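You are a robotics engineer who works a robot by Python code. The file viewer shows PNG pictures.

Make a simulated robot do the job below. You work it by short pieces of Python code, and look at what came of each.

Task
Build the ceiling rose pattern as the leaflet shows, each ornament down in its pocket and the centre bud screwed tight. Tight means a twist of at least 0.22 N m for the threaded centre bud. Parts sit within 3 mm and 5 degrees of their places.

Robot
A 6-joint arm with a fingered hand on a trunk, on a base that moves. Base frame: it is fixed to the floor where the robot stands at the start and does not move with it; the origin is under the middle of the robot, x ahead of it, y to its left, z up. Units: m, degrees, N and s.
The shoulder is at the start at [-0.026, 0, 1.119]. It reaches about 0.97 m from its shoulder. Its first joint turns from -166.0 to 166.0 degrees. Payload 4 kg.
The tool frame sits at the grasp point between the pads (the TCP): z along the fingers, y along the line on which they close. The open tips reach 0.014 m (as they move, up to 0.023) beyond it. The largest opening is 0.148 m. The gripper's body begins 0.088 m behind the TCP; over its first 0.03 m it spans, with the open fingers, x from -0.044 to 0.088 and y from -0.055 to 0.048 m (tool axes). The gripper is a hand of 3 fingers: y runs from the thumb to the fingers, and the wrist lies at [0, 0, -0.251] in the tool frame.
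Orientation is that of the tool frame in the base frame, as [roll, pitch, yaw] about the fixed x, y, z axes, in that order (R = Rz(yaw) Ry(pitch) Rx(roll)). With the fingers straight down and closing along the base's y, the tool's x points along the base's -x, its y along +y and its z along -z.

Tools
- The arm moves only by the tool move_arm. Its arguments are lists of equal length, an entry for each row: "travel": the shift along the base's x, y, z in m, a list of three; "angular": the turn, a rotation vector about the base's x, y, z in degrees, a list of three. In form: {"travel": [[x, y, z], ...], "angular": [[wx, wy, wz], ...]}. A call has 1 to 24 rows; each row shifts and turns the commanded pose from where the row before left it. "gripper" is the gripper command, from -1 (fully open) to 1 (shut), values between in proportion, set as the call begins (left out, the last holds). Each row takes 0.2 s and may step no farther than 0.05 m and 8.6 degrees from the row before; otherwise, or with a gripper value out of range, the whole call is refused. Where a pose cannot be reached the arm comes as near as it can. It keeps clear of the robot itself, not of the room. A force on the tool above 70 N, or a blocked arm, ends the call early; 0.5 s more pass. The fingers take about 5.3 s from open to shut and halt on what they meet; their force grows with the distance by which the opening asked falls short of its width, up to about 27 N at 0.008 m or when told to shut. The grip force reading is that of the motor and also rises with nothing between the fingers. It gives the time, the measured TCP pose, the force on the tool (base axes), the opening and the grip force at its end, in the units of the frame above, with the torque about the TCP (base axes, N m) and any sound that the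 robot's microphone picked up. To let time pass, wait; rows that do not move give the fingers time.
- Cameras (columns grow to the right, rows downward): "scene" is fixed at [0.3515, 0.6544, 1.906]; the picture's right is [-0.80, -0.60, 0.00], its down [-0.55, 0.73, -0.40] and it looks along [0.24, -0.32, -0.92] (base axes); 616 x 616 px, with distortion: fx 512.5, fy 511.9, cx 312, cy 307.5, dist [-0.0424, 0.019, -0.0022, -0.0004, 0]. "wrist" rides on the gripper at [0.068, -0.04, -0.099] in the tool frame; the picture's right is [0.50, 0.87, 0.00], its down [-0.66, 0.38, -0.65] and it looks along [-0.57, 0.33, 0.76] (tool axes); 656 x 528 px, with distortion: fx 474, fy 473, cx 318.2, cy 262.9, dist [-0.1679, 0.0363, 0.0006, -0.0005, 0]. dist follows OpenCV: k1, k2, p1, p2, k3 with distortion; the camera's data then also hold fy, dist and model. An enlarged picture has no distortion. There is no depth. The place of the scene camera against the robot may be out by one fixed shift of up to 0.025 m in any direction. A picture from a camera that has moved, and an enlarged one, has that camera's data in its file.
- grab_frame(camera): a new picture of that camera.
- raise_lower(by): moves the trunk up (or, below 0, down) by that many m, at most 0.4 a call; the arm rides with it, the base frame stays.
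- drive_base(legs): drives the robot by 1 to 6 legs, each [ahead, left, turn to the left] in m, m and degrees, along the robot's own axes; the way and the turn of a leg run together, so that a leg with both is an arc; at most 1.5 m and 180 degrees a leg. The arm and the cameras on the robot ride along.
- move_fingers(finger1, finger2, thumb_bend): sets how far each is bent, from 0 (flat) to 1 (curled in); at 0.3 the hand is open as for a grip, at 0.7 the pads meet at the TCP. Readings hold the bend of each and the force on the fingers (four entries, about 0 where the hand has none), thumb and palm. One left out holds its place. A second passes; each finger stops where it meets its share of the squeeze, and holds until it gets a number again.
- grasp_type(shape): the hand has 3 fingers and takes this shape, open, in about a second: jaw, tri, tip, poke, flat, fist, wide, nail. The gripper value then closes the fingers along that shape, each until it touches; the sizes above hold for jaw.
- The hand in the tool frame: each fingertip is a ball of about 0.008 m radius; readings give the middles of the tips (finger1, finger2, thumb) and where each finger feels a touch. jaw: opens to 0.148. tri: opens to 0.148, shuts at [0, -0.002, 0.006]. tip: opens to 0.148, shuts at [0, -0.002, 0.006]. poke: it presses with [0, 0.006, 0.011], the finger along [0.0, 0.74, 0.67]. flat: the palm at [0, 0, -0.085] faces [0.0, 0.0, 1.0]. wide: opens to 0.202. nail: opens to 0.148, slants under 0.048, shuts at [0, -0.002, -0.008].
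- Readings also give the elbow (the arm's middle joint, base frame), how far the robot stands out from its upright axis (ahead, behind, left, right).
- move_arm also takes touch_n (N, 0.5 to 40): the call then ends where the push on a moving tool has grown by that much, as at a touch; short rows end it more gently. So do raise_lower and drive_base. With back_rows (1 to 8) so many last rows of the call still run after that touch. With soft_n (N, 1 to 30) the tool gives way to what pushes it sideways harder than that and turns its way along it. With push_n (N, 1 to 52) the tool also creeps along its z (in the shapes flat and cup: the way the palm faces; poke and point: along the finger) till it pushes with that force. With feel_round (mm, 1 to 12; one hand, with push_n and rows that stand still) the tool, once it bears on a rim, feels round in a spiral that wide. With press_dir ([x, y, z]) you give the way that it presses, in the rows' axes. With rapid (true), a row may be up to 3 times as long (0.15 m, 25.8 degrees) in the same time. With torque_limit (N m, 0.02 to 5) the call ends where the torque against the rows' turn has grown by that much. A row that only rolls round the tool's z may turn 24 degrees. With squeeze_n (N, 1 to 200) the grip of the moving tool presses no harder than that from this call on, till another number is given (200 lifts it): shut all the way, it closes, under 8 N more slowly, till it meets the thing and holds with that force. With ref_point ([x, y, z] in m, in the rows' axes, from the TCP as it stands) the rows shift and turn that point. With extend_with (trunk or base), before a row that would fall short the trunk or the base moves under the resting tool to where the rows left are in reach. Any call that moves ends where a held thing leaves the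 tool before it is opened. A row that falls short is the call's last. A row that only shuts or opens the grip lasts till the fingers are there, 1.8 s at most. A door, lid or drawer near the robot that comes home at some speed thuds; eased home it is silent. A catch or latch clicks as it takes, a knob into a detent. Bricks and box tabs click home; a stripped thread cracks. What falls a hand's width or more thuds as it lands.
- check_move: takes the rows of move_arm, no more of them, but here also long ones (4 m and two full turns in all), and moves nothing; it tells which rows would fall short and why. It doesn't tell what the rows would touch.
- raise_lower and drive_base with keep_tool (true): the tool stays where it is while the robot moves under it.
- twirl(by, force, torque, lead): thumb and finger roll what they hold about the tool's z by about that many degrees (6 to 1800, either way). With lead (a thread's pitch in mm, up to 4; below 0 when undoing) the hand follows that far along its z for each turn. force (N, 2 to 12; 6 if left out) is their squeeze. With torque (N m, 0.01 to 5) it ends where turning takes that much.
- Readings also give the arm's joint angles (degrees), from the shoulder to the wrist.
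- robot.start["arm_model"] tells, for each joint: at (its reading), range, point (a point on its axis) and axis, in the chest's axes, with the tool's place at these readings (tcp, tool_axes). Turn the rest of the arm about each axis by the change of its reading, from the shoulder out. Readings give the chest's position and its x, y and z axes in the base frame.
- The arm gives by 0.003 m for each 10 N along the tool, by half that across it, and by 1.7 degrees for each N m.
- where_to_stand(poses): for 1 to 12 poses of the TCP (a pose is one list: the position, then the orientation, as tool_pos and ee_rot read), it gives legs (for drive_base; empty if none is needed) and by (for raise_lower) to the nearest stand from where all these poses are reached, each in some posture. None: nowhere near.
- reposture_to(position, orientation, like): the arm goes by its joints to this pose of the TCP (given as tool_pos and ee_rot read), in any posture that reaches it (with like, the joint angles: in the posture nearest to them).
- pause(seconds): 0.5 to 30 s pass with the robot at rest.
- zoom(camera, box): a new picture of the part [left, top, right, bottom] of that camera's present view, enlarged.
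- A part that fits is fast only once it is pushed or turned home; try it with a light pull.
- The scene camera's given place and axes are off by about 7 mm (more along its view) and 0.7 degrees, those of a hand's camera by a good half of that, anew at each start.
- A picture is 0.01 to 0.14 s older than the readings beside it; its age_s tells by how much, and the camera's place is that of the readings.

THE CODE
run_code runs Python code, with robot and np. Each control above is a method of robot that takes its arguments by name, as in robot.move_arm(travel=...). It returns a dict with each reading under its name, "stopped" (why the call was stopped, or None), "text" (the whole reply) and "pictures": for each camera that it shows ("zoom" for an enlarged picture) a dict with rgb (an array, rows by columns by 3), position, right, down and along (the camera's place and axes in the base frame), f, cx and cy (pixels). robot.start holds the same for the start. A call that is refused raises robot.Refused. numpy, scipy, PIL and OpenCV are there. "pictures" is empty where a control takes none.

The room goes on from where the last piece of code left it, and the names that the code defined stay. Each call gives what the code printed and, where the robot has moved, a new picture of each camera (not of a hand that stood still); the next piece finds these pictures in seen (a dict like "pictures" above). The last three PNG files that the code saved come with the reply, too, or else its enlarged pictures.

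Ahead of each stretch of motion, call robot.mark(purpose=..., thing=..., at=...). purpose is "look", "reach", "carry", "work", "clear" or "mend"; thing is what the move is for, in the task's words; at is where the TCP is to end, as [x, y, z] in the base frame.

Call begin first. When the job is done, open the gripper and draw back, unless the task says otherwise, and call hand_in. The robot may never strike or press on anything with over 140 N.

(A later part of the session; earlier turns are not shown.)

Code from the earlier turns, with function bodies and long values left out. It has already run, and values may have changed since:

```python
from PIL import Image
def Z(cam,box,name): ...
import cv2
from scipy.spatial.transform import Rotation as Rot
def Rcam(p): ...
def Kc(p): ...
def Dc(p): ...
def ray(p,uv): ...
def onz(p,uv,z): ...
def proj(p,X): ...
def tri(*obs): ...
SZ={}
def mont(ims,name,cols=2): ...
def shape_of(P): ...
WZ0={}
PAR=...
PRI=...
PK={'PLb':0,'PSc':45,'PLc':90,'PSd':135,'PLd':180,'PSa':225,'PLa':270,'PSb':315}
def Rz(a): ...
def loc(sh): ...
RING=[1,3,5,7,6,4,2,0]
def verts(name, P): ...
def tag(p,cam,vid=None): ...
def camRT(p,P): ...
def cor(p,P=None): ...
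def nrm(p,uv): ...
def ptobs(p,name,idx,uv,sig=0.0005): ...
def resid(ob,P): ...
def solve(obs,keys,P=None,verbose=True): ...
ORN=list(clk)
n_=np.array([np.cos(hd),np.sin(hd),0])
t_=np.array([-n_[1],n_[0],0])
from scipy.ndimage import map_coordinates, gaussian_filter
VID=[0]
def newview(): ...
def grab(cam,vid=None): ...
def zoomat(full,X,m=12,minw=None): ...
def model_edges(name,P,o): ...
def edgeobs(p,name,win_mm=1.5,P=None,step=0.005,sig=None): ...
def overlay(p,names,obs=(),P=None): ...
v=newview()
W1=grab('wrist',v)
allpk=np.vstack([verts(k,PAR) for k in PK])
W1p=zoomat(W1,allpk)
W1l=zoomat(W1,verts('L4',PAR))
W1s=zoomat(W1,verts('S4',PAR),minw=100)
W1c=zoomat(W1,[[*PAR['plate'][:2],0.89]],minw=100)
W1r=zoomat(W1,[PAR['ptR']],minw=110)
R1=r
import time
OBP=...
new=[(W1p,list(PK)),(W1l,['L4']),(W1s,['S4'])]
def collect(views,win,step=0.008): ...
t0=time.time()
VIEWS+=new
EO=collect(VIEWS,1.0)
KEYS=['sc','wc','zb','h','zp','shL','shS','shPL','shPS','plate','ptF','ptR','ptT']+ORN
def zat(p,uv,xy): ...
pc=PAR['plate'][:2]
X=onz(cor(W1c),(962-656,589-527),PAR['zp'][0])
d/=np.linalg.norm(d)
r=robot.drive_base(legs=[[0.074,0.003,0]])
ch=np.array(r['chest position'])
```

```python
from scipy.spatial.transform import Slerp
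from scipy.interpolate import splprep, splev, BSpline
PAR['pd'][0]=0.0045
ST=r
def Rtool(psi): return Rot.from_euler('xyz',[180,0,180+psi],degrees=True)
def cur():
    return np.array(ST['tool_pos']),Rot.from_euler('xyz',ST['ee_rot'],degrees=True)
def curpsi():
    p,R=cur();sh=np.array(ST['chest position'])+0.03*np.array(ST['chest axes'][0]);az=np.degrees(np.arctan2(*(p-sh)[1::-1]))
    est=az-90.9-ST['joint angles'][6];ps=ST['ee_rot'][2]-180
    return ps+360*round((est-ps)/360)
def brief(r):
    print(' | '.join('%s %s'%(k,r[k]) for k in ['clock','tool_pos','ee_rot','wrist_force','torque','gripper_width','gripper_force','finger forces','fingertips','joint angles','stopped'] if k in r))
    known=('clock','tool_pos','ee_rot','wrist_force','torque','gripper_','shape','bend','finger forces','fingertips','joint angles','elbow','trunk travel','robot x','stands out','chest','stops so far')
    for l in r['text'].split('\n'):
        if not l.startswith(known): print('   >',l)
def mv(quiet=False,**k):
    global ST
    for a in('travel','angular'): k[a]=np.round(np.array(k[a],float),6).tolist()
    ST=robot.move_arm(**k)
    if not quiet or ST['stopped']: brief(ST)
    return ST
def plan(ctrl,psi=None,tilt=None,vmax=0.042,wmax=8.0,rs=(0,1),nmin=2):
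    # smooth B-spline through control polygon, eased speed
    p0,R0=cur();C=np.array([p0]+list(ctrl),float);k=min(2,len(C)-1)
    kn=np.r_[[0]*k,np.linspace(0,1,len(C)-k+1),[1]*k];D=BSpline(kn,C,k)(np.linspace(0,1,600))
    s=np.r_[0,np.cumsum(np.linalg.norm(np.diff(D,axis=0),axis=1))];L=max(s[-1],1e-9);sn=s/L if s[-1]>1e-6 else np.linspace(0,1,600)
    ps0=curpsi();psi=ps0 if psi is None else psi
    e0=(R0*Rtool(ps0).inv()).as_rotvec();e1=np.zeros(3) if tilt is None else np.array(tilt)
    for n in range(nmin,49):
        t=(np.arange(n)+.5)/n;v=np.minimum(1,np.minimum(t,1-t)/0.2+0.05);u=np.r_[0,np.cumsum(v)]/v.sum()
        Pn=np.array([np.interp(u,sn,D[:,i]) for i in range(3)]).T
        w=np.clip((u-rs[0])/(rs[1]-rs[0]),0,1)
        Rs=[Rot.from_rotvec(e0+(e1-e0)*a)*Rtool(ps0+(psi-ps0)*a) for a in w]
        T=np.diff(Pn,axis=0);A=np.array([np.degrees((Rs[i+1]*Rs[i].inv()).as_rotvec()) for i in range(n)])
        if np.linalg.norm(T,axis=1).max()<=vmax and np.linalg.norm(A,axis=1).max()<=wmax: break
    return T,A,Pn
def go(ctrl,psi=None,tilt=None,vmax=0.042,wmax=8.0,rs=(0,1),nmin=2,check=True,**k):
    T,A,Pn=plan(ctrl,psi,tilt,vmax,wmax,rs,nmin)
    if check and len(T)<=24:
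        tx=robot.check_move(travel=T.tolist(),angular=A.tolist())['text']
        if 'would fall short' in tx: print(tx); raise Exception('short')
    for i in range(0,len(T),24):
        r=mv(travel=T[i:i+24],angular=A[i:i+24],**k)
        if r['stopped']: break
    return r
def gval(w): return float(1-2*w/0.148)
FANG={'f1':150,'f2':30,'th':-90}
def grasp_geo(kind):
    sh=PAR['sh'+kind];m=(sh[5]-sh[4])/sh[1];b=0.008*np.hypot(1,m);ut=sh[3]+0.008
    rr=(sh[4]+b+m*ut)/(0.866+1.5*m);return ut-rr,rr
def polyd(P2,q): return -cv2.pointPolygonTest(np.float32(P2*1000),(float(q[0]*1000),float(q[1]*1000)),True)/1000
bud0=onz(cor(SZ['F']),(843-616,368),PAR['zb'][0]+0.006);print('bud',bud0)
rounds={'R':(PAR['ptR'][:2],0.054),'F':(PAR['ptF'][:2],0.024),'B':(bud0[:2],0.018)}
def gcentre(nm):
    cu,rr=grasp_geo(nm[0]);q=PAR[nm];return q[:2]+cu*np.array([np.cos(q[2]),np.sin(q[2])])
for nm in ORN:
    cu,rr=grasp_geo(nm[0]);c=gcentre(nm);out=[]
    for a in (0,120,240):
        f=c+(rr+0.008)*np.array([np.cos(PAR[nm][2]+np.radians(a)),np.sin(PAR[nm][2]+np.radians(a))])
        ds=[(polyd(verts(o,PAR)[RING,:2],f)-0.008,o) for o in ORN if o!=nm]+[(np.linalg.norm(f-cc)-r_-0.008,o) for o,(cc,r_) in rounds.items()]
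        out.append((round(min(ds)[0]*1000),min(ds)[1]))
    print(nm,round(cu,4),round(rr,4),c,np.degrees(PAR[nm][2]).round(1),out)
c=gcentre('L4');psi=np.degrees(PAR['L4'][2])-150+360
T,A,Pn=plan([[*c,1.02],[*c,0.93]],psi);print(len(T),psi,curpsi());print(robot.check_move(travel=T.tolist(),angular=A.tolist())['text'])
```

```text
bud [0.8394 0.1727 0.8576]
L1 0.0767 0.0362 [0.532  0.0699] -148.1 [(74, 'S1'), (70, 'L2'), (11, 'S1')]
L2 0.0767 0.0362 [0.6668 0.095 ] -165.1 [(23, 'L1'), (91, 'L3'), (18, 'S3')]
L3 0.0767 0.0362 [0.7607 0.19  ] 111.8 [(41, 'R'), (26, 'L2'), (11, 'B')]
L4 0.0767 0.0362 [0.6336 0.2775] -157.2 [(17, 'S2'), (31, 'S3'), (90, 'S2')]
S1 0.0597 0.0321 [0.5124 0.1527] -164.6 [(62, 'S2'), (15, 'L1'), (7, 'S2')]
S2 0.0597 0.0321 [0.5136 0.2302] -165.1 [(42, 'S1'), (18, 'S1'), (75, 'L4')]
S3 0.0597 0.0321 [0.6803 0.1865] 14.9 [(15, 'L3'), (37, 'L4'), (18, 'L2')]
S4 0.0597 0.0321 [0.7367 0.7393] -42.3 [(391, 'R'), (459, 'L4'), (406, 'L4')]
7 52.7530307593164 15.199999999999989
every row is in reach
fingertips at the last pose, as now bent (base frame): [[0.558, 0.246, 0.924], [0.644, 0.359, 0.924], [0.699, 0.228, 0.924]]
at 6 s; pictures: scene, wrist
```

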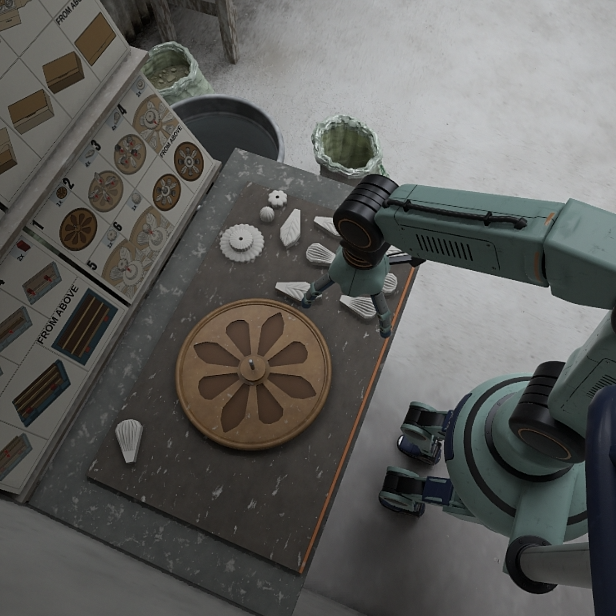

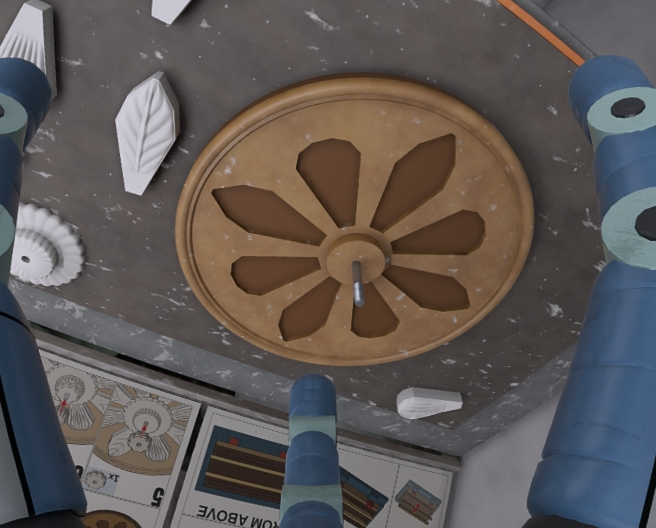

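```python
def addview(names,win=2.5,store=True):
    v=newview();W=grab('wrist',v);out=[]
    for nm in names:
        ns=list(PK) if nm=='PK' else [nm]
        X=np.vstack([verts(k,PAR) for k in ns]);c=cor(W)
        if ((X-c['position'])@c['along']/np.linalg.norm(X-c['position'],axis=1)).min()<0.5: out.append((W,ns));continue
        z=zoomat(W,X,minw=100)
        if z is not None: out.append((z,ns))
    return v,W,out
v,W,nw=addview(['PK','L4','S4']);VIEWS+=nw
EO+=collect(nw,2.0)
s=solve(EO+OBP,KEYS+['v0','v1','v2'],verbose=False);print(PAR['v2'],PAR['wc'])
c=gcentre('L4')
robot.mark(purpose='reach',thing='leaf ornament',at=[*c.round(4),0.875])
r=go([[*c,1.02],[*c,0.92]],psi,nmin=13,gripper=gval(0.074))
v,W,nw=addview(['L4','PK'])
Image.fromarray(overlay(W,['L4']+list(PK))).save('a.png')
```

```text
[ 0.0001 -0.0002  0.0006  0.      0.0013 -0.    ] [ 0.0012 -0.0001  0.0005 -0.002  -0.0026  0.0037]
clock 9.1 | tool_pos [0.6333, 0.2767, 0.9208] | ee_rot [179.8, 0.0, -127.3] | wrist_force [-0.2, 0.4, 0.5] | torque [0.01, 0.02, -0.01] | gripper_width 0.073 | gripper_force 0.1 | finger forces [0.1, 0.0, 0.0, 0.1, 0.0, 0.1] | fingertips [[0.0375, 0.0222, 0.0055], [-0.0376, 0.0221, 0.0061], [-0.0001, -0.0446, 0.0061]] | joint angles [18.4, 27.2, 0.0, 103.9, 4.0, 41.6, -148.8] | stopped None
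   > joints allow a turn about the tool's z of: [320.0, -20.0]
at 9 s; pictures: scene, wrist, a.png
```

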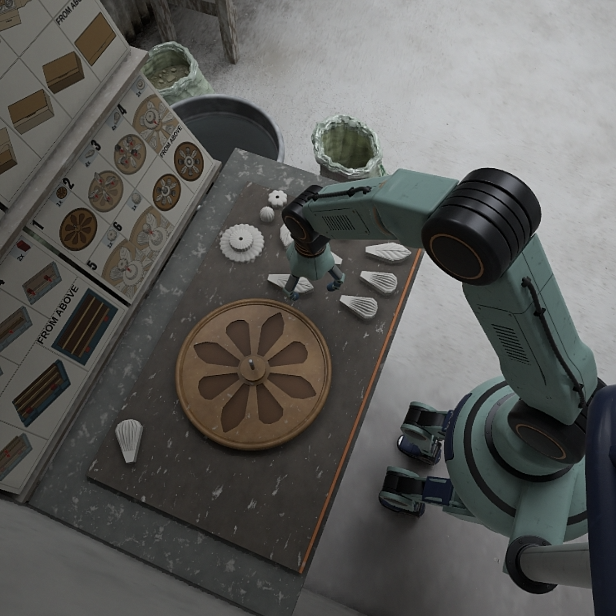

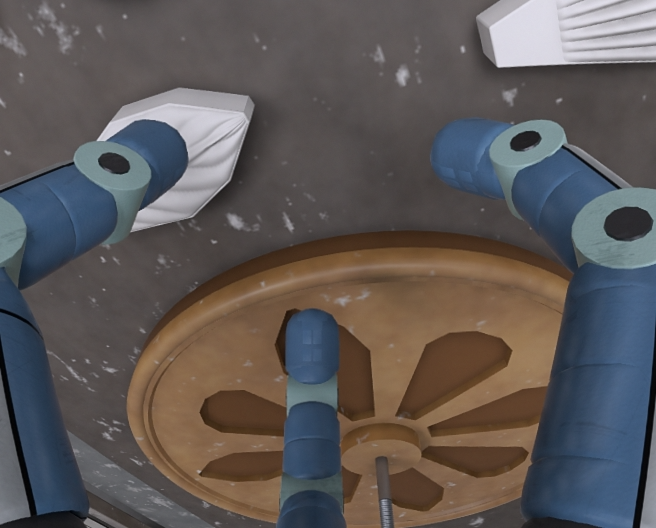

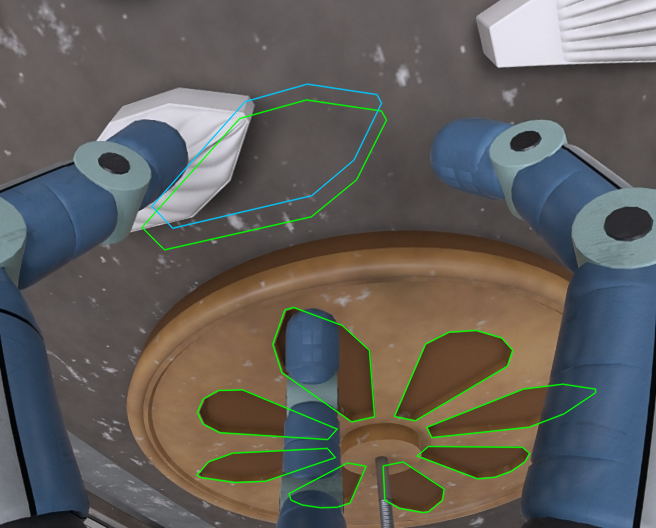

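```python
S=grab('scene')
z=tag(robot.zoom(camera='scene',box=[205,150,425,370])['pictures']['zoom'],'scene')
Image.fromarray(overlay(z,ORN+list(PK))).save('a.png')
zl=tag(robot.zoom(camera='wrist',box=[60,70,280,250])['pictures']['zoom'],'wrist',v)
Image.fromarray(zl['rgb']).save('b.png')
zs=tag(robot.zoom(camera='scene',box=[260,245,340,325])['pictures']['zoom'],'scene')
Image.fromarray(zs['rgb']).save('c.png')
```

```text
at 9 s; pictures: a.png, b.png, c.png
```

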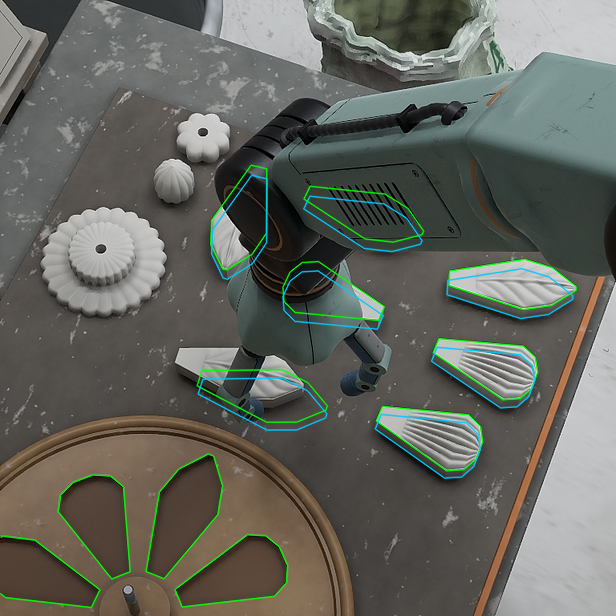

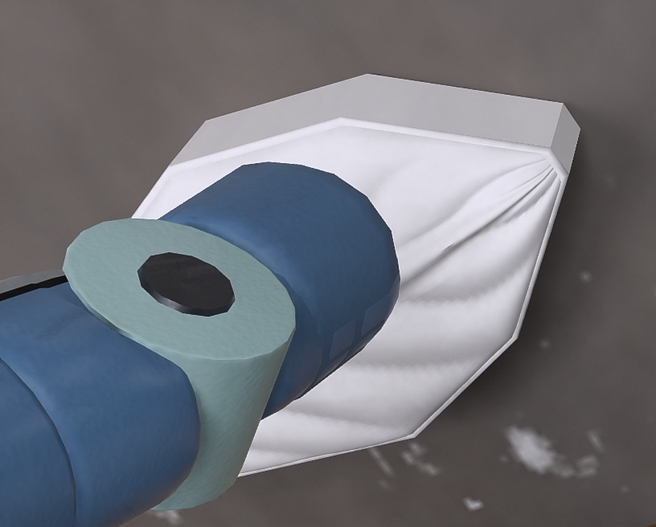

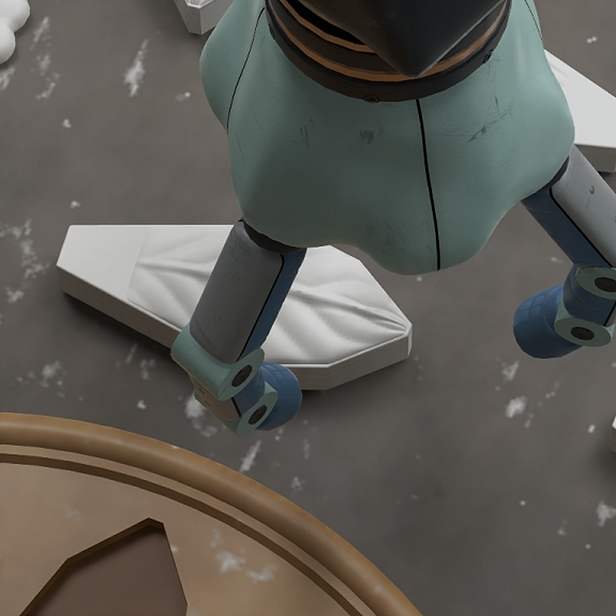

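```python
PAR['L5']=PAR['L4']+[0.035,-0.005,0]
o=[ptobs(zs,'L5',[0,1,7,5],[(70,225),(56,264),(410,335),(329,365)]),ptobs(zl,'L5',[10,12,14,15,5,3],[(206,121),(368,73),(563,103),(581,129),(517,339),(414,438)])]
s=solve(o,['L5'])
nw=[(zl,['L5']),(zs,['L5']),(zoomat(W,allpk),list(PK)),(tag(robot.zoom(camera='wrist',box=[466,0,656,100])['pictures']['zoom'],'wrist',v),['S2'])]
VIEWS+=nw;e=collect(nw,2.5);KEYS.append('L5')
def vk(): return ['v%d'%i for i in sorted({o['p']['vid'] for o in EO+OBP if o['p']['vid'] is not None})]
s=solve(EO+e+OBP,KEYS+vk()+['v%d'%v],verbose=False)
EO=collect(VIEWS,1.0);s=solve(EO+OBP,KEYS+vk())
def tips(st=None):
    st=st or ST;R=Rot.from_euler('xyz',st['ee_rot'],degrees=True);return R.apply(np.array(st['fingertips']))+st['tool_pos']
def drawtips(im,p,st=None):
    c=cor(p)
    for X in tips(st):
        d=X-c['position'];d/=np.linalg.norm(d);a=np.cross(d,[1,0,0.]);a/=np.linalg.norm(a);b=np.cross(d,a);th=np.linspace(0,6.283,40)
        u=proj(c,X+0.008*(np.cos(th)[:,None]*a+np.sin(th)[:,None]*b));cv2.polylines(im,[np.int32(u*16)],True,(255,255,0),1,cv2.LINE_AA,4)
    return im
mont([drawtips(overlay(W,['L5','S2']+list(PK)),W),drawtips(overlay(W1,PK),W1,R1)],'a.png')
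Image.fromarray(drawtips(overlay(zs,['L5']),zs)).save('b.png')
```

```text
L5 [ 0.7318  0.3033 -2.7531] +- [0.0005 0.0002 0.0028]
rms 3.627321482001196 20
sc [-0.008   0.0116 -0.0108 -0.0044  0.0059 -0.0088] +- [0.0013 0.0012 0.002  0.0009 0.0012 0.0014]
wc [ 0.0026 -0.0005 -0.0005 -0.0022 -0.0014  0.0031] +- [0.0008 0.0016 0.0014 0.0006 0.0012 0.0013]
zb [0.8522] +- [0.0021]
h [0.0153] +- [0.0001]
zp [0.8686] +- [0.0021]
shL [0.     0.0618 0.0848 0.1047 0.0069 0.0239 0.0179 0.0019] +- [0.     0.0003 0.0003 0.0002 0.0001 0.0001 0.0002 0.0001]
shS [0.     0.0658 0.0779 0.0838 0.0069 0.0259 0.02   0.0079] +- [0.     0.0002 0.0003 0.0002 0.0001 0.0001 0.0002 0.0003]
shPL [0.0336 0.0959 0.1193 0.1394 0.0073 0.0245 0.0184 0.0022] +- [0.0001 0.0002 0.0003 0.0002 0.0001 0.0001 0.0001 0.0001]
shPS [0.0335 0.1001 0.1123 0.1184 0.0073 0.0265 0.0203 0.0081] +- [0.0001 0.0002 0.0003 0.0002 0.0001 0.0001 0.0002 0.0003]
plate [0.6168 0.4898 0.2619] +- [0.0007 0.0008 0.0016]
ptF [0.848  0.1202 0.8658] +- [0.0012 0.0011 0.0022]
ptR [0.8388 0.2667 0.8738] +- [0.001  0.001  0.0021]
ptT [0.6166 0.4898 0.9303] +- [0.0007 0.0008 0.0021]
L1 [ 0.595   0.1113 -2.583 ] +- [0.0008 0.0009 0.0025]
L2 [ 0.7387  0.1158 -2.8802] +- [0.0009 0.001  0.0028]
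L3 [0.787  0.12   1.9533] +- [0.001  0.001  0.0032]
L4 [ 0.702   0.3081 -2.7431] +- [0.0008 0.0009 0.0021]
S1 [ 0.568   0.1694 -2.872 ] +- [0.0008 0.0009 0.0031]
S2 [ 0.5692  0.2464 -2.88  ] +- [0.0007 0.0008 0.0027]
S3 [0.6204 0.1721 0.2613] +- [0.0008 0.0009 0.0032]
S4 [ 0.6897  0.78   -0.7372] +- [0.001 0.001 0.003]
L5 [ 0.7288  0.3029 -2.7547] +- [0.0008 0.0009 0.0029]
v0 [-0.0006  0.0002 -0.      0.0007 -0.0014  0.0007] +- [0.0006 0.0005 0.0005 0.0007 0.0007 0.0006]
v1 [ 0.0001 -0.     -0.0003  0.0002  0.0002 -0.0006] +- [0.0003 0.0003 0.0003 0.0006 0.0007 0.0006]
v2 [ 0.0003 -0.0002  0.0008  0.0006  0.0013 -0.0002] +- [0.0003 0.0003 0.0003 0.0006 0.0007 0.0006]
v3 [-0.0001  0.0001 -0.0005 -0.0015 -0.0002  0.0002] +- [0.0004 0.0004 0.0003 0.0006 0.0007 0.0006]
rms 0.32705419425005106 1617
at 9 s; pictures: a.png, b.png
```

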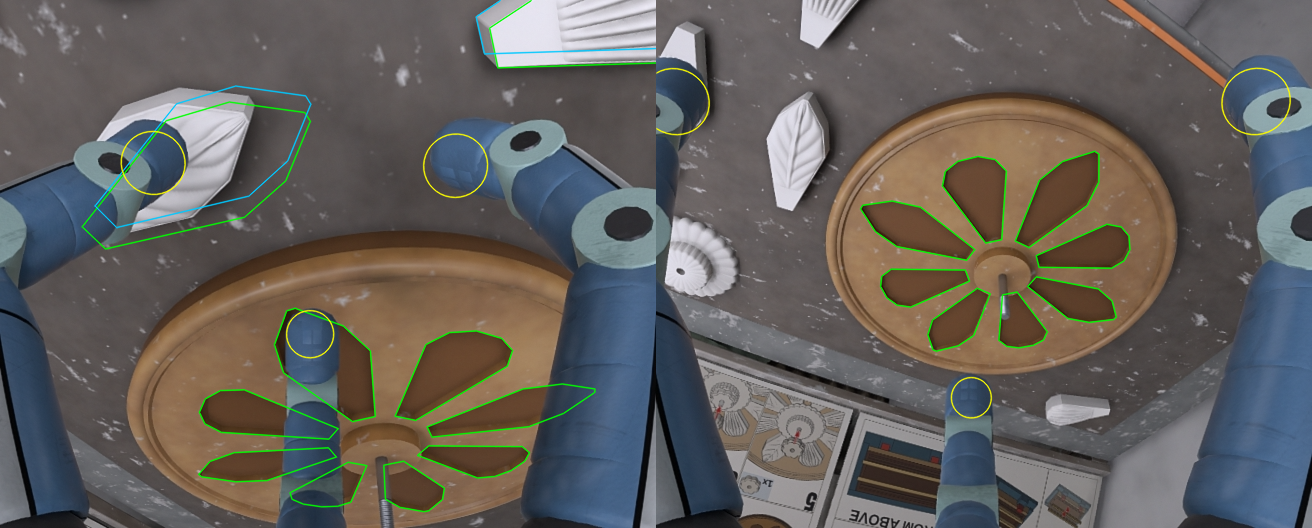

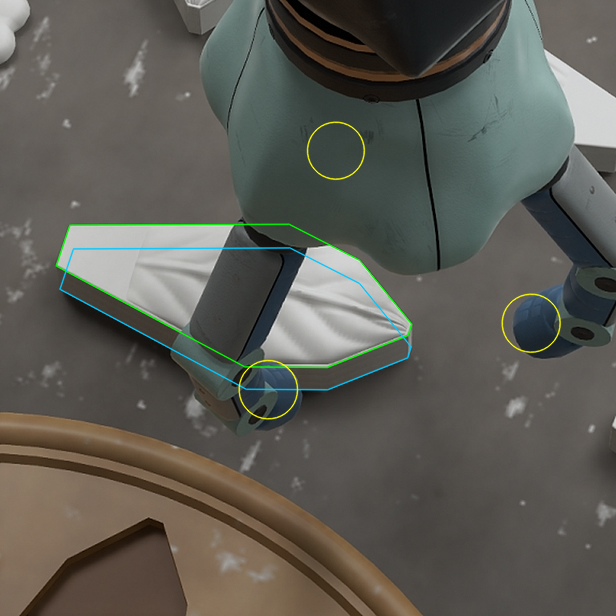

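```python
print(tri((cor(zs),(410,335)),(cor(zl),(566,177))),tri((cor(zs),(329,365)),(cor(zl),(517,339))))
print(zs['age_s'],zl['age_s'],W['age_s'])
print(onz(cor(zl),(581,129),PAR['zb'][0]),verts('L5',PAR)[15],verts('L4',PAR)[15])
Wb=grab('wrist',v);zs2=tag(robot.zoom(camera='scene',box=[260,245,340,325])['pictures']['zoom'],'scene')
Image.fromarray(overlay(Wb,['L5'])).save('a.png');Image.fromarray(overlay(zs2,['L5'])).save('b.png')
```

```text
(array([0.6425, 0.2628, 0.8626]), [0.0102, 0.0102]) (array([0.6544, 0.2846, 0.8648]), [0.0098, 0.0098])
0.107 0.042 0.042
[0.6515 0.2627 0.8522] [0.6311 0.2651 0.8522] [0.6048 0.2692 0.8522]
at 9 s; pictures: a.png, b.png
```

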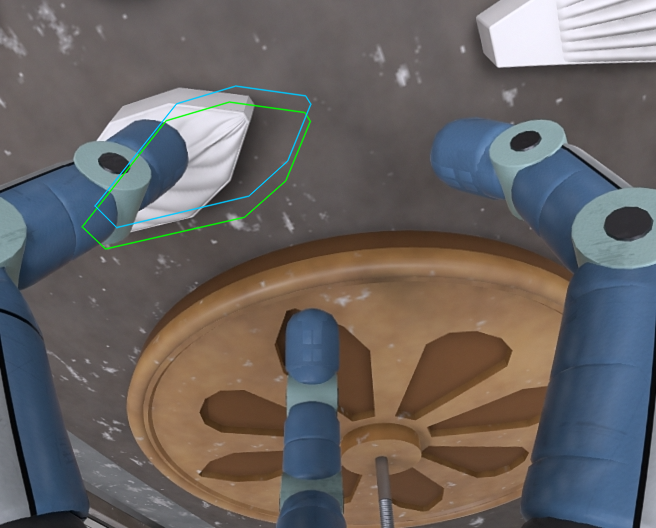

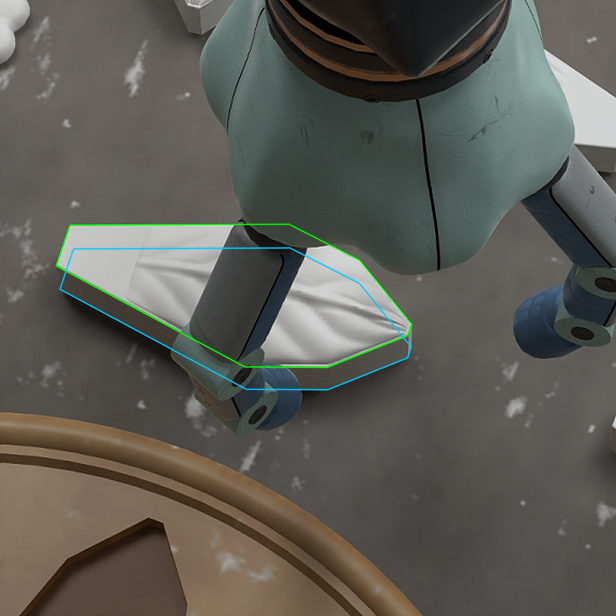

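```python
VIEWS=[x for x in VIEWS if x[1]!=['L5']]
ST=robot.pause(seconds=0.6);brief(ST)
v=newview();W=grab('wrist',v);zs=tag(robot.zoom(camera='scene',box=[240,235,340,335])['pictures']['zoom'],'scene')
Image.fromarray(overlay(W,['L5'])).save('a.png');Image.fromarray(overlay(zs,['L5'])).save('b.png')
```

```text
clock 10.0 | tool_pos [0.6334, 0.277, 0.921] | ee_rot [179.9, 0.0, -127.3] | wrist_force [-0.9, 0.0, 0.6] | torque [-0.01, -0.06, 0.0] | gripper_width 0.073 | gripper_force 0.0 | finger forces [0.0, 0.0, 0.0, 0.0, 0.0, 0.0] | fingertips [[0.0375, 0.0222, 0.0055], [-0.0376, 0.0221, 0.0061], [-0.0001, -0.0446, 0.0061]] | joint angles [18.4, 27.2, 0.0, 103.9, 3.9, 41.6, -148.8] | stopped None
   > mean force: [-0.08, 0.19, -0.18]
at 10 s; pictures: scene, wrist, a.png, b.png
```

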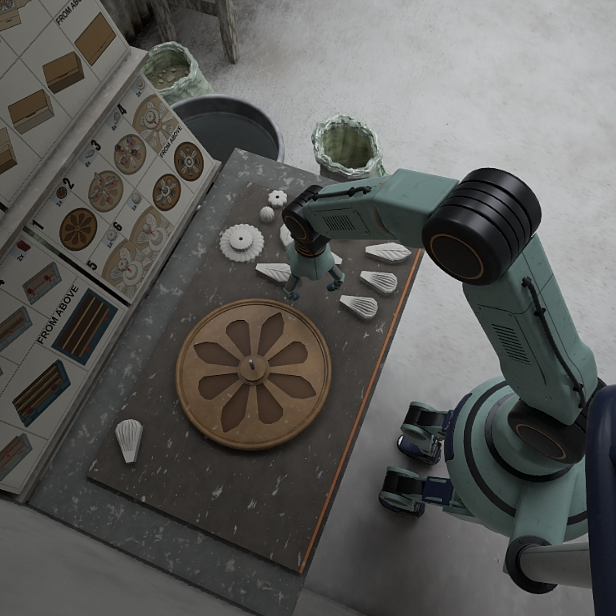

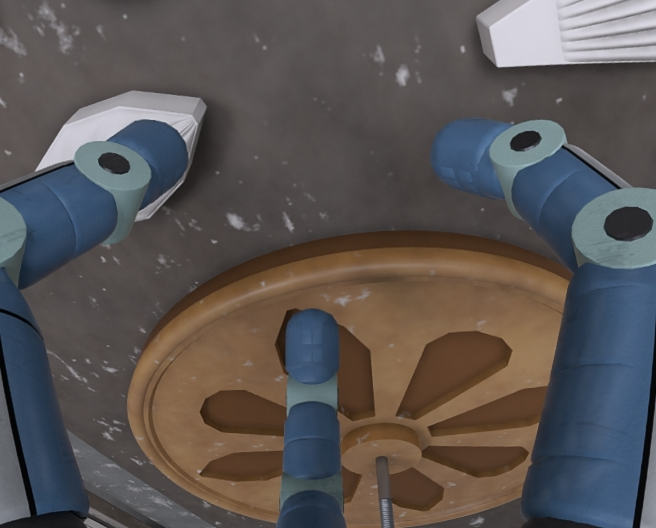

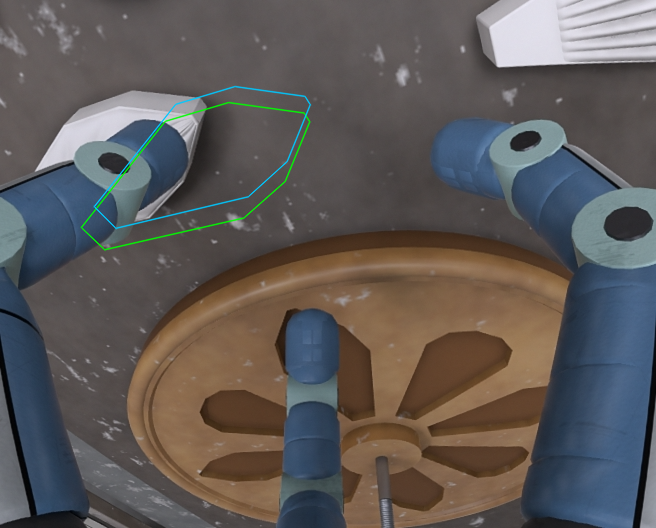

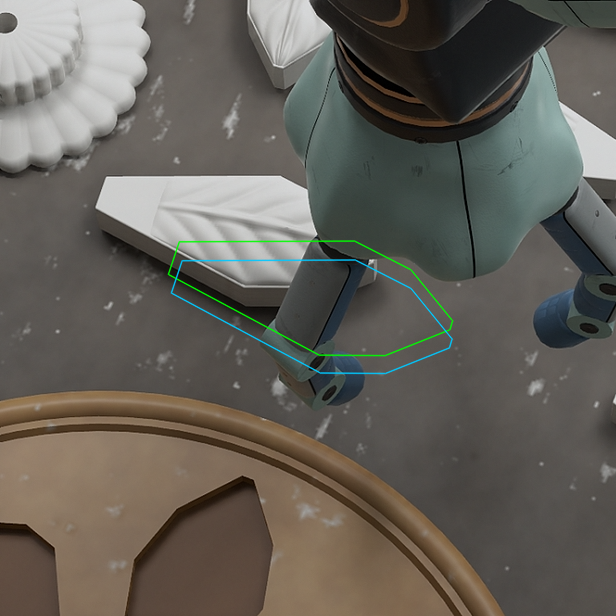

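```python
PAR['L5']=PAR['L5']+[0.04,-0.008,0]
o=[ptobs(zs,'L5',[0,1,2,3],[(106,177),(96,207),(279,176),(246,286)],.003),ptobs(W,'L5',[12,14,15],[(132,90),(200,97),(207,106)],.003)]
s=solve(o,['L5']);print(resid(o[0],PAR),resid(o[1],PAR))
zl=tag(robot.zoom(camera='wrist',box=[20,70,230,240])['pictures']['zoom'],'wrist',v)
nw=[(zl,['L5']),(zs,['L5']),(zoomat(W,allpk),list(PK))]
e=collect(nw,1.5);s=solve(e,['L5','v%d'%v]);VIEWS+=nw;EO+=collect(nw,1.0)
assert np.abs(resid(o[1],PAR)).max()<3
c=gcentre('L5');psi=np.degrees(PAR['L5'][2])-150+360;zb=PAR['zb'][0]
robot.mark(purpose='reach',thing='leaf ornament',at=[*c.round(4),round(zb+0.0175,4)])
r=go([[*c,0.92],[*c,0.893]],psi,nmin=5)
v,W,nw=addview(['L5','PK'])
e=collect(nw,2.0);VIEWS+=nw;EO+=e;s=solve(EO+OBP,KEYS+vk(),verbose=False);print(PAR['wc'],PAR['zb'],PAR['L5'],PAR['v%d'%v])
Image.fromarray(drawtips(overlay(W,['L5']+list(PK)),W)).save('a.png')
```

```text
L5 [ 0.7666  0.2982 -2.7513] +- [0.0008 0.0015 0.0174]
rms 0.21353190456896756 14
[ 0.0995 -0.0119 -0.0108  0.2064  0.1777 -0.0364 -0.1182  0.1837] [ 0.073  -0.0644  0.2785  0.3771 -0.4152 -0.3349]
L5 [ 0.7673  0.2982 -2.7537] +- [0.0001 0.0001 0.0025]
v4 [-0.0002  0.0001 -0.0005 -0.0015  0.      0.0001] +- [0.0001 0.0001 0.0001 0.0004 0.0005 0.0003]
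rms 0.5059252928052642 217
clock 11.5 | tool_pos [0.6954, 0.2703, 0.8929] | ee_rot [-179.8, 0.0, -127.9] | wrist_force [-0.6, 0.8, -0.4] | torque [0.01, 0.03, 0.01] | gripper_width 0.073 | gripper_force 0.0 | finger forces [0.0, 0.0, 0.1, 0.0, 0.0, 0.0] | fingertips [[0.0375, 0.0222, 0.0055], [-0.0376, 0.0221, 0.0061], [-0.0001, -0.0446, 0.0061]] | joint angles [18.5, 37.1, 0.0, 90.1, 3.6, 45.2, -148.0] | stopped None
   > joints allow a turn about the tool's z of: [320.0, -20.0]
[ 0.0025 -0.0009 -0.0005 -0.0028 -0.0014  0.0035] [0.8517] [ 0.7675  0.2978 -2.7558] [ 0.0002  0.0003  0.0002 -0.0008  0.0008  0.0004]
at 11 s; pictures: scene, wrist, a.png
```

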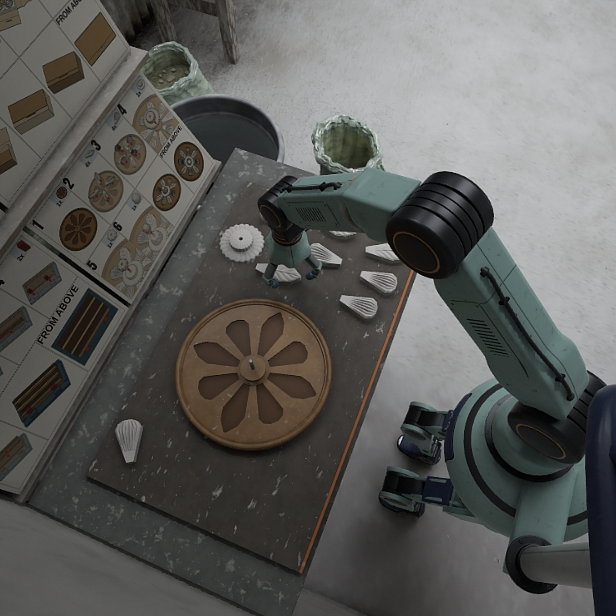

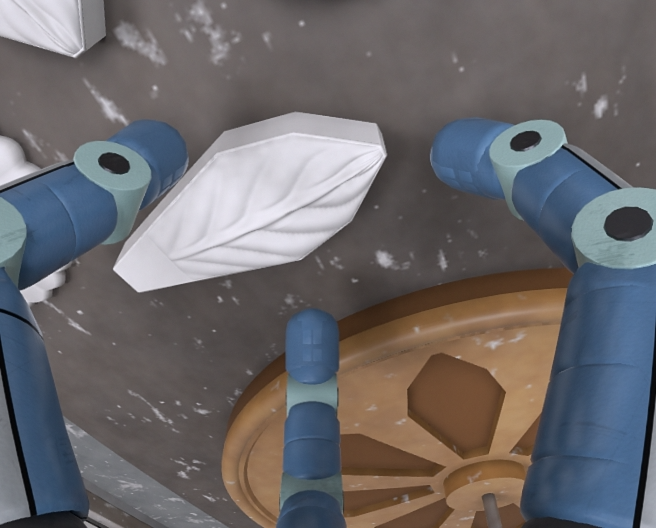

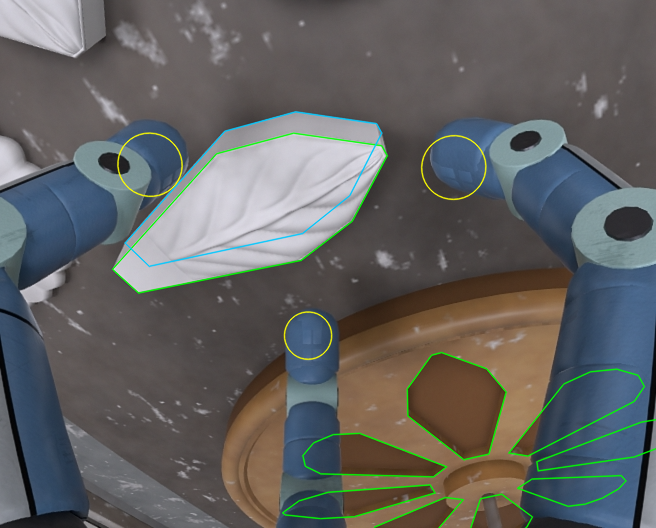

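```python
PRI['wc']=(np.array([0.0011,0,0,0,0,0]),np.array([.0002,.003,.004,.005,.005,.005]))
s=solve(EO+OBP,KEYS+vk(),verbose=False);print(PAR['wc'],PAR['zb'],PAR['L5']);[print(k,PAR[k]) for k in vk()]
def viewfix(W):
    # rigid map: reading frame -> model frame
    Q=dict(PAR);Q['v%d'%W['vid']]=np.zeros(6);R0,o0=camRT(W,Q);R1_,o1=camRT(W,PAR);D=R1_@R0.T;return D,o1-D@o0
def toread(W,X):
    D,t=viewfix(W);return D.T@(np.array(X)-t)
c=toread(W,[*gcentre('L5'),PAR['zb'][0]+0.014]);p,R=cur();print(c,p)
d=c-p
r=mv(travel=[[d[0],d[1],-0.008],[0,0,-0.008],[0,0,-0.005]]+[[0,0,-0.0012]]*9,angular=[[0,0,0]]*12,touch_n=2.0)
v,W,nw=addview(['L5','PK']);e=collect(nw,2.0);s=solve(e,['v%d'%v])
Image.fromarray(drawtips(overlay(W,['L5']+list(PK)),W)).save('a.png')
```

```text
[ 0.0012 -0.0015  0.0001 -0.0028 -0.0004  0.0023] [0.8506] [ 0.7686  0.2977 -2.7543]
v0 [-0.001   0.0003  0.0001  0.001  -0.0018  0.0006]
v1 [ 0.0003  0.0002 -0.0002  0.0006  0.0002 -0.0007]
v2 [ 0.0005  0.      0.001   0.001   0.0012 -0.0002]
v3 [-0.     -0.0002 -0.0005 -0.0009 -0.0003  0.0002]
v4 [-0.0002 -0.0002 -0.0005 -0.001  -0.0001 -0.0002]
v5 [ 0.0002  0.0002  0.0002 -0.0008  0.0008  0.0004]
[0.6979 0.2683 0.8646] [0.6954 0.2703 0.8929]
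clock 13.8 | tool_pos [0.6984, 0.2678, 0.8689] | ee_rot [-179.8, 0.0, -127.9] | wrist_force [0.1, -0.1, 0.0] | torque [-0.02, -0.01, -0.01] | gripper_width 0.0733 | gripper_force 0.1 | finger forces [0.2, 0.2, 0.1, 0.0, 0.1, 0.0] | fingertips [[0.0389, 0.0232, 0.0063], [-0.0383, 0.0218, 0.0063], [-0.0001, -0.0446, 0.0061]] | joint angles [18.7, 39.9, 0.0, 89.4, 3.8, 43.0, -148.4] | stopped stopped in row 8: the force on the tool changed by as much as was asked; the commanded pose now lies on the row's line, as far along as the tool got
   > joints allow a turn about the tool's z of: [320.0, -20.0]
   > stopped in row 8: the force on the tool changed by as much as was asked; the commanded pose now lies on the row's line, as far along as the tool got
v6 [-0.0001 -0.0009  0.0004  0.0006 -0.0001 -0.0009] +- [0.0001 0.0001 0.0001 0.0005 0.0006 0.0006]
rms 0.304075139202092 121
at 14 s; pictures: scene, wrist, a.png
```

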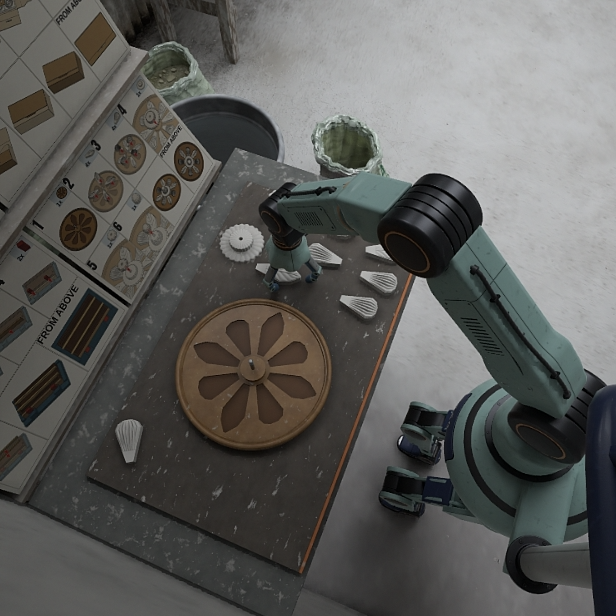

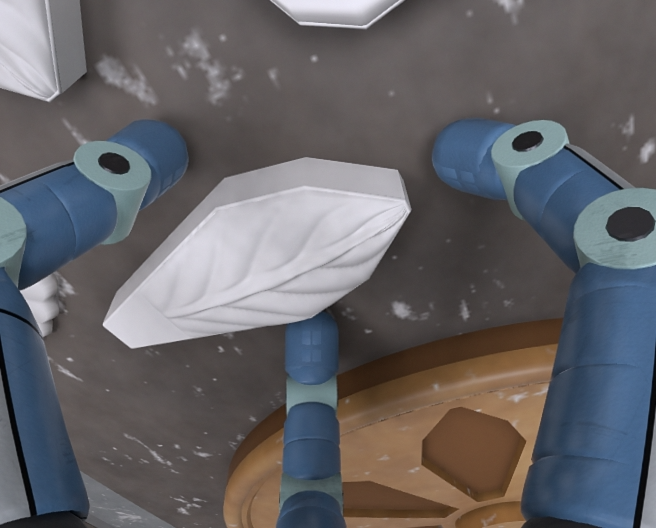

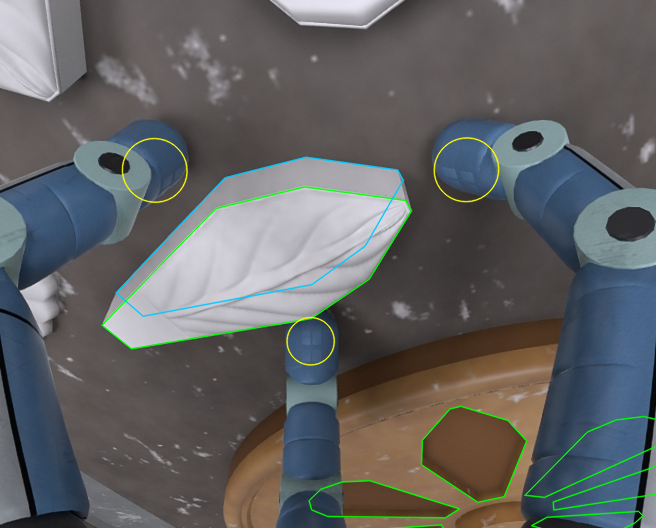

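```python
VIEWS+=nw;EO+=e
PRI['zb']=(np.array([0.8545]),np.array([0.0003]))
for k in ['zb','zp']:PAR[k]=PAR[k]+0.0
s=solve(EO+OBP,KEYS+vk())
zz=tag(robot.zoom(camera='wrist',box=[90,90,550,420])['pictures']['zoom'],'wrist',v)
Image.fromarray(drawtips(overlay(zz,['L5']),zz)).save('a.png')
c=toread(W,[*gcentre('L5'),PAR['zb'][0]+0.014]);p,R=cur();print(c,p)
```

```text
sc [-0.0079  0.0108 -0.0081 -0.0045  0.0049 -0.0102] +- [0.0012 0.0011 0.0013 0.0009 0.001  0.0011]
wc [ 0.0013  0.0011 -0.0021 -0.0028 -0.      0.0018] +- [0.0002 0.0005 0.0006 0.0004 0.0009 0.001 ]
zb [0.8544] +- [0.0003]
h [0.0153] +- [0.0001]
zp [0.8709] +- [0.0003]
shL [0.     0.0618 0.0848 0.1048 0.0069 0.0239 0.0179 0.0019] +- [0.     0.0002 0.0003 0.0002 0.0001 0.0001 0.0001 0.0001]
shS [0.     0.0658 0.078  0.0839 0.0069 0.0259 0.02   0.0078] +- [0.     0.0002 0.0002 0.0001 0.0001 0.0001 0.0002 0.0003]
shPL [0.0336 0.096  0.1193 0.1395 0.0073 0.0245 0.0184 0.0022] +- [0.0001 0.0002 0.0003 0.0002 0.0001 0.0001 0.0001 0.0001]
shPS [0.0336 0.1001 0.1124 0.1185 0.0073 0.0265 0.0203 0.0081] +- [0.0001 0.0002 0.0002 0.0001 0.     0.0001 0.0002 0.0002]
plate [0.6176 0.4898 0.2636] +- [0.0004 0.0006 0.0012]
ptF [0.8495 0.1204 0.868 ] +- [0.0008 0.0009 0.0006]
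ptR [0.84   0.2669 0.876 ] +- [0.0006 0.0008 0.0005]
ptT [0.6174 0.4897 0.9326] +- [0.0004 0.0006 0.0004]
L1 [ 0.5963  0.1111 -2.5814] +- [0.0004 0.0006 0.0023]
L2 [ 0.7402  0.1158 -2.8787] +- [0.0004 0.0007 0.0027]
L3 [0.7885 0.1201 1.9551] +- [0.0004 0.0008 0.003 ]
L4 [ 0.7031  0.3081 -2.7415] +- [0.0003 0.0006 0.0018]
S1 [ 0.5693  0.1692 -2.8703] +- [0.0003 0.0006 0.003 ]
S2 [ 0.5704  0.2461 -2.8784] +- [0.0003 0.0006 0.0026]
S3 [0.6217 0.1719 0.2629] +- [0.0003 0.0006 0.0031]
S4 [ 0.69    0.7803 -0.7354] +- [0.0007 0.0007 0.0028]
L5 [ 0.7684  0.2982 -2.7538] +- [0.0003 0.0007 0.0019]
v0 [-0.0007  0.0007  0.0004  0.0009 -0.0018  0.0007] +- [0.0005 0.0004 0.0005 0.0006 0.0006 0.0006]
v1 [ 0.0004  0.0001 -0.0002  0.0006  0.0002 -0.0006] +- [0.0003 0.0003 0.0002 0.0005 0.0006 0.0005]
v2 [ 0.0005 -0.      0.001   0.001   0.0013 -0.0001] +- [0.0003 0.0003 0.0002 0.0005 0.0006 0.0005]
v3 [-0.     -0.     -0.0006 -0.001  -0.0003  0.0003] +- [0.0002 0.0002 0.0002 0.0006 0.0006 0.0005]
v4 [-0.0002 -0.0001 -0.0007 -0.0011 -0.0001 -0.0001] +- [0.0002 0.0002 0.0002 0.0005 0.0006 0.0005]
v5 [ 0.0003  0.0004  0.0001 -0.0009  0.0008  0.0006] +- [0.0002 0.0002 0.0002 0.0005 0.0007 0.0006]
v6 [-0.     -0.0006  0.0002  0.0004 -0.     -0.0008] +- [0.0002 0.0002 0.0002 0.0006 0.0007 0.0007]
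rms 0.6740125762934086 2113
[0.6975 0.2696 0.869 ] [0.6984 0.2678 0.8689]
at 14 s; pictures: a.png
```

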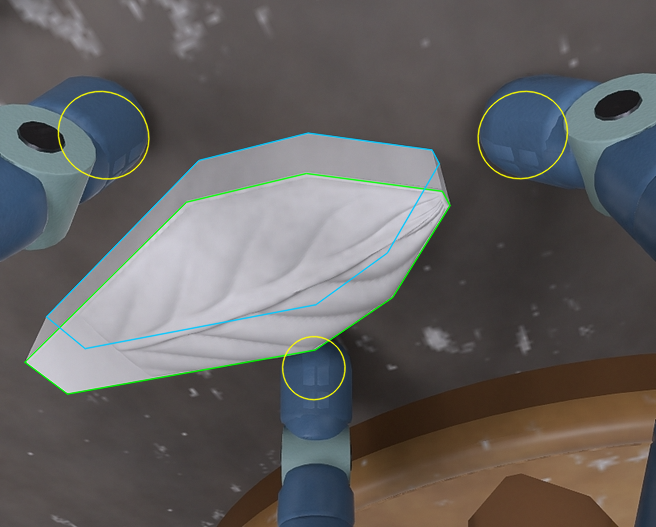

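```python
for o in EO:
    rr=np.sqrt(np.mean(resid(o,PAR)**2))
    if rr>0.8: print(o['p']['vid'],o['name'],len(o['xy']),round(rr,2))
d=c-p
r=mv(travel=[[d[0],d[1],0.003]]+[[0,0,0]]*6,angular=[[0,0,0]]*7,gripper=1,squeeze_n=10)
print(r['text'])
def fitobj(views,name,wins=(3,1.5,0.8),extra=()):
    for w in wins:
        e=[o for p in views for o in [edgeobs(p,name,w,step=0.003)] if o]
        s=solve(e,[name],verbose=False)
    return e,np.sqrt(np.mean(s.fun**2))
v,W,nw=addview(['L5'])
PAR['Lh']=np.array([*PAR['L5'][:2],PAR['zb'][0],0,0,PAR['L5'][2]])
e,rms=fitobj([nw[0][0]],'Lh');print(PAR['Lh'],PAR['L5'],rms)
Image.fromarray(drawtips(overlay(nw[0][0],['Lh'],e),nw[0][0])).save('a.png')
```

```text
3 L5 1 24.73
None L5 25 91.8
4 PSd 30 0.88
5 PLb 17 1.38
clock 15.7 | tool_pos [0.6963, 0.2698, 0.8719] | ee_rot [-179.8, 0.0, -127.9] | wrist_force [0.8, -0.5, 0.5] | torque [0.02, -0.03, -0.01] | gripper_width 0.043 | gripper_force 10.0 | finger forces [0.1, 6.5, 0.1, 0.0, 6.7, 0.0] | fingertips [[0.0174, 0.0097, 0.0021], [-0.02, 0.0146, 0.0033], [-0.0001, -0.0282, 0.0038]] | joint angles [18.5, 39.4, 0.0, 89.9, 3.7, 43.0, -148.2] | stopped None
   > mean force: [0.14, 0.28, 0.34]
   > touch: [-, [-0.0188, 0.0094, 0.0041], [-0.0043, -0.0234, 0.0043]]
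   > joints allow a turn about the tool's z of: [320.0, -20.0]
clock: 15.7
tool_pos: [0.6963, 0.2698, 0.8719]
ee_rot: [-179.8, 0.0, -127.9]
wrist_force: [0.8, -0.5, 0.5]
mean force: [0.14, 0.28, 0.34]
torque: [0.02, -0.03, -0.01]
gripper_width: 0.043
gripper_force: 10.0
shape: jaw
bend: [0.65, 0.61, 0.58]
finger forces: [0.1, 6.5, 0.1, 0.0, 6.7, 0.0]
fingertips: [[0.0174, 0.0097, 0.0021], [-0.02, 0.0146, 0.0033], [-0.0001, -0.0282, 0.0038]]
touch: [-, [-0.0188, 0.0094, 0.0041], [-0.0043, -0.0234, 0.0043]]
joint angles: [18.5, 39.4, 0.0, 89.9, 3.7, 43.0, -148.2]
elbow: [0.4323, 0.2947, 1.3478]
joints allow a turn about the tool's z of: [320.0, -20.0]
trunk travel left (down, up): [-0.269, 0.047]
robot x, y, heading: [0.1621, 0.309, 14.8]
stands out: [0.566, 0.282, 0.349, 0.279]
chest position: [0.1039, 0.294, 1.124]
chest axes: [[0.9564, 0.2576, -0.138], [-0.26, 0.9656, 0.0], [0.1333, 0.0359, 0.9904]]
stops so far: 1
Traceback (most recent call last):
  File "code24", line 14, in <module>
    e,rms=fitobj([nw[0][0]],'Lh');print(PAR['Lh'],PAR['L5'],rms)
          ~~~~~~^^^^^^^^^^^^^^^^^
  File "code24", line 10, in fitobj
    s=solve(e,[name],verbose=False)
  File "code10", line 50, in solve
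    s=least_squares(f,np.concatenate([P[k] for k in keys]),x_scale=1e-3,method='lm' ,max_nfev=4000)
  File "code10", line 48, in f
    Q=un(x); r=np.concatenate([resid(o,Q) for o in obs]); r=np.sign(r)*np.sqrt(4*np.log1p(r*r/4))
               ~~~~~~~~~~~~~~^^^^^^^^^^^^^^^^^^^^^^^^^^^
ValueError: need at least one array to concatenate
at 16 s; pictures: scene, wrist, 109_zoom.png
```

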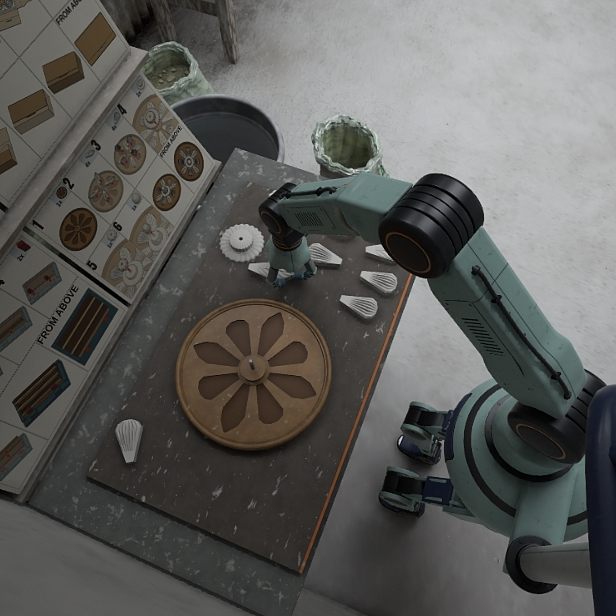

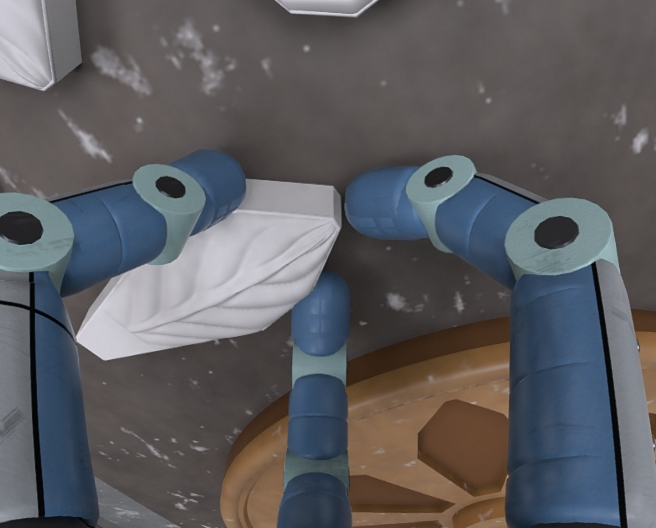

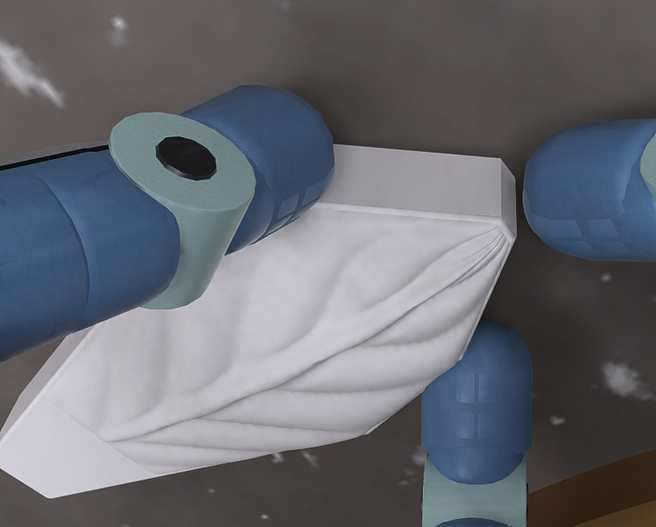

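```python
EO=[o for o in EO if np.sqrt(np.mean(resid(o,PAR)**2))<0.85]
s=solve(EO+OBP,KEYS+vk(),verbose=False);print(np.sqrt(np.mean(s.fun**2)),PAR['plate'],PAR['wc'])
a=PAR['L5'][2];PAR['Lh']=np.array([*(PAR['L5'][:2]-0.018*np.array([np.cos(a),np.sin(a)])),PAR['zb'][0],0,0,a])
z=zoomat(W,verts('Lh',PAR),m=25)
e,rms=fitobj([z],'Lh',wins=(4,2,1));print(PAR['Lh'],PAR['L5'],rms)
Image.fromarray(drawtips(overlay(z,['Lh'],e),z)).save('a.png')
def inobj(X,nm): q=PAR[nm];return Rot.from_euler('xyz',q[3:]).inv().apply(np.array(X)-q[:3])
T_=inobj(tips(),'Lh');print(T_,[polyd(loc(PAR['shL'])[RING,:2],t) for t in T_])
p,R=cur();print(inobj(R.apply([[-0.0188, 0.0094, 0.0041], [-0.0043, -0.0234, 0.0043]])+p,'Lh'))
zs=tag(robot.zoom(camera='scene',box=[205,200,325,320])['pictures']['zoom'],'scene');im=overlay(zs,['Lh']);u=proj(cor(zs),PAR['ptR'])[0];cv2.circle(im,tuple(np.int32(u)),3,(255,0,0),-1);Image.fromarray(im).save('b.png')
```

```text
0.32089391900846187 [0.6176 0.4898 0.2636] [ 0.0013  0.0011 -0.0021 -0.0028 -0.0001  0.0017]
[ 0.7819  0.3089  0.8545 -0.0077 -0.022  -2.6964] [ 0.7684  0.2982 -2.7539] 0.2426650101933273
[[ 0.1143 -0.0026  0.0127]
 [ 0.083  -0.0237  0.012 ]
 [ 0.0817  0.0235  0.012 ]] [0.009548933994075647, 0.005169993236729708, 0.004612518489377877]
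[[ 0.0818 -0.0185  0.0113]
 [ 0.08    0.0173  0.0115]]
at 16 s; pictures: a.png, b.png
```

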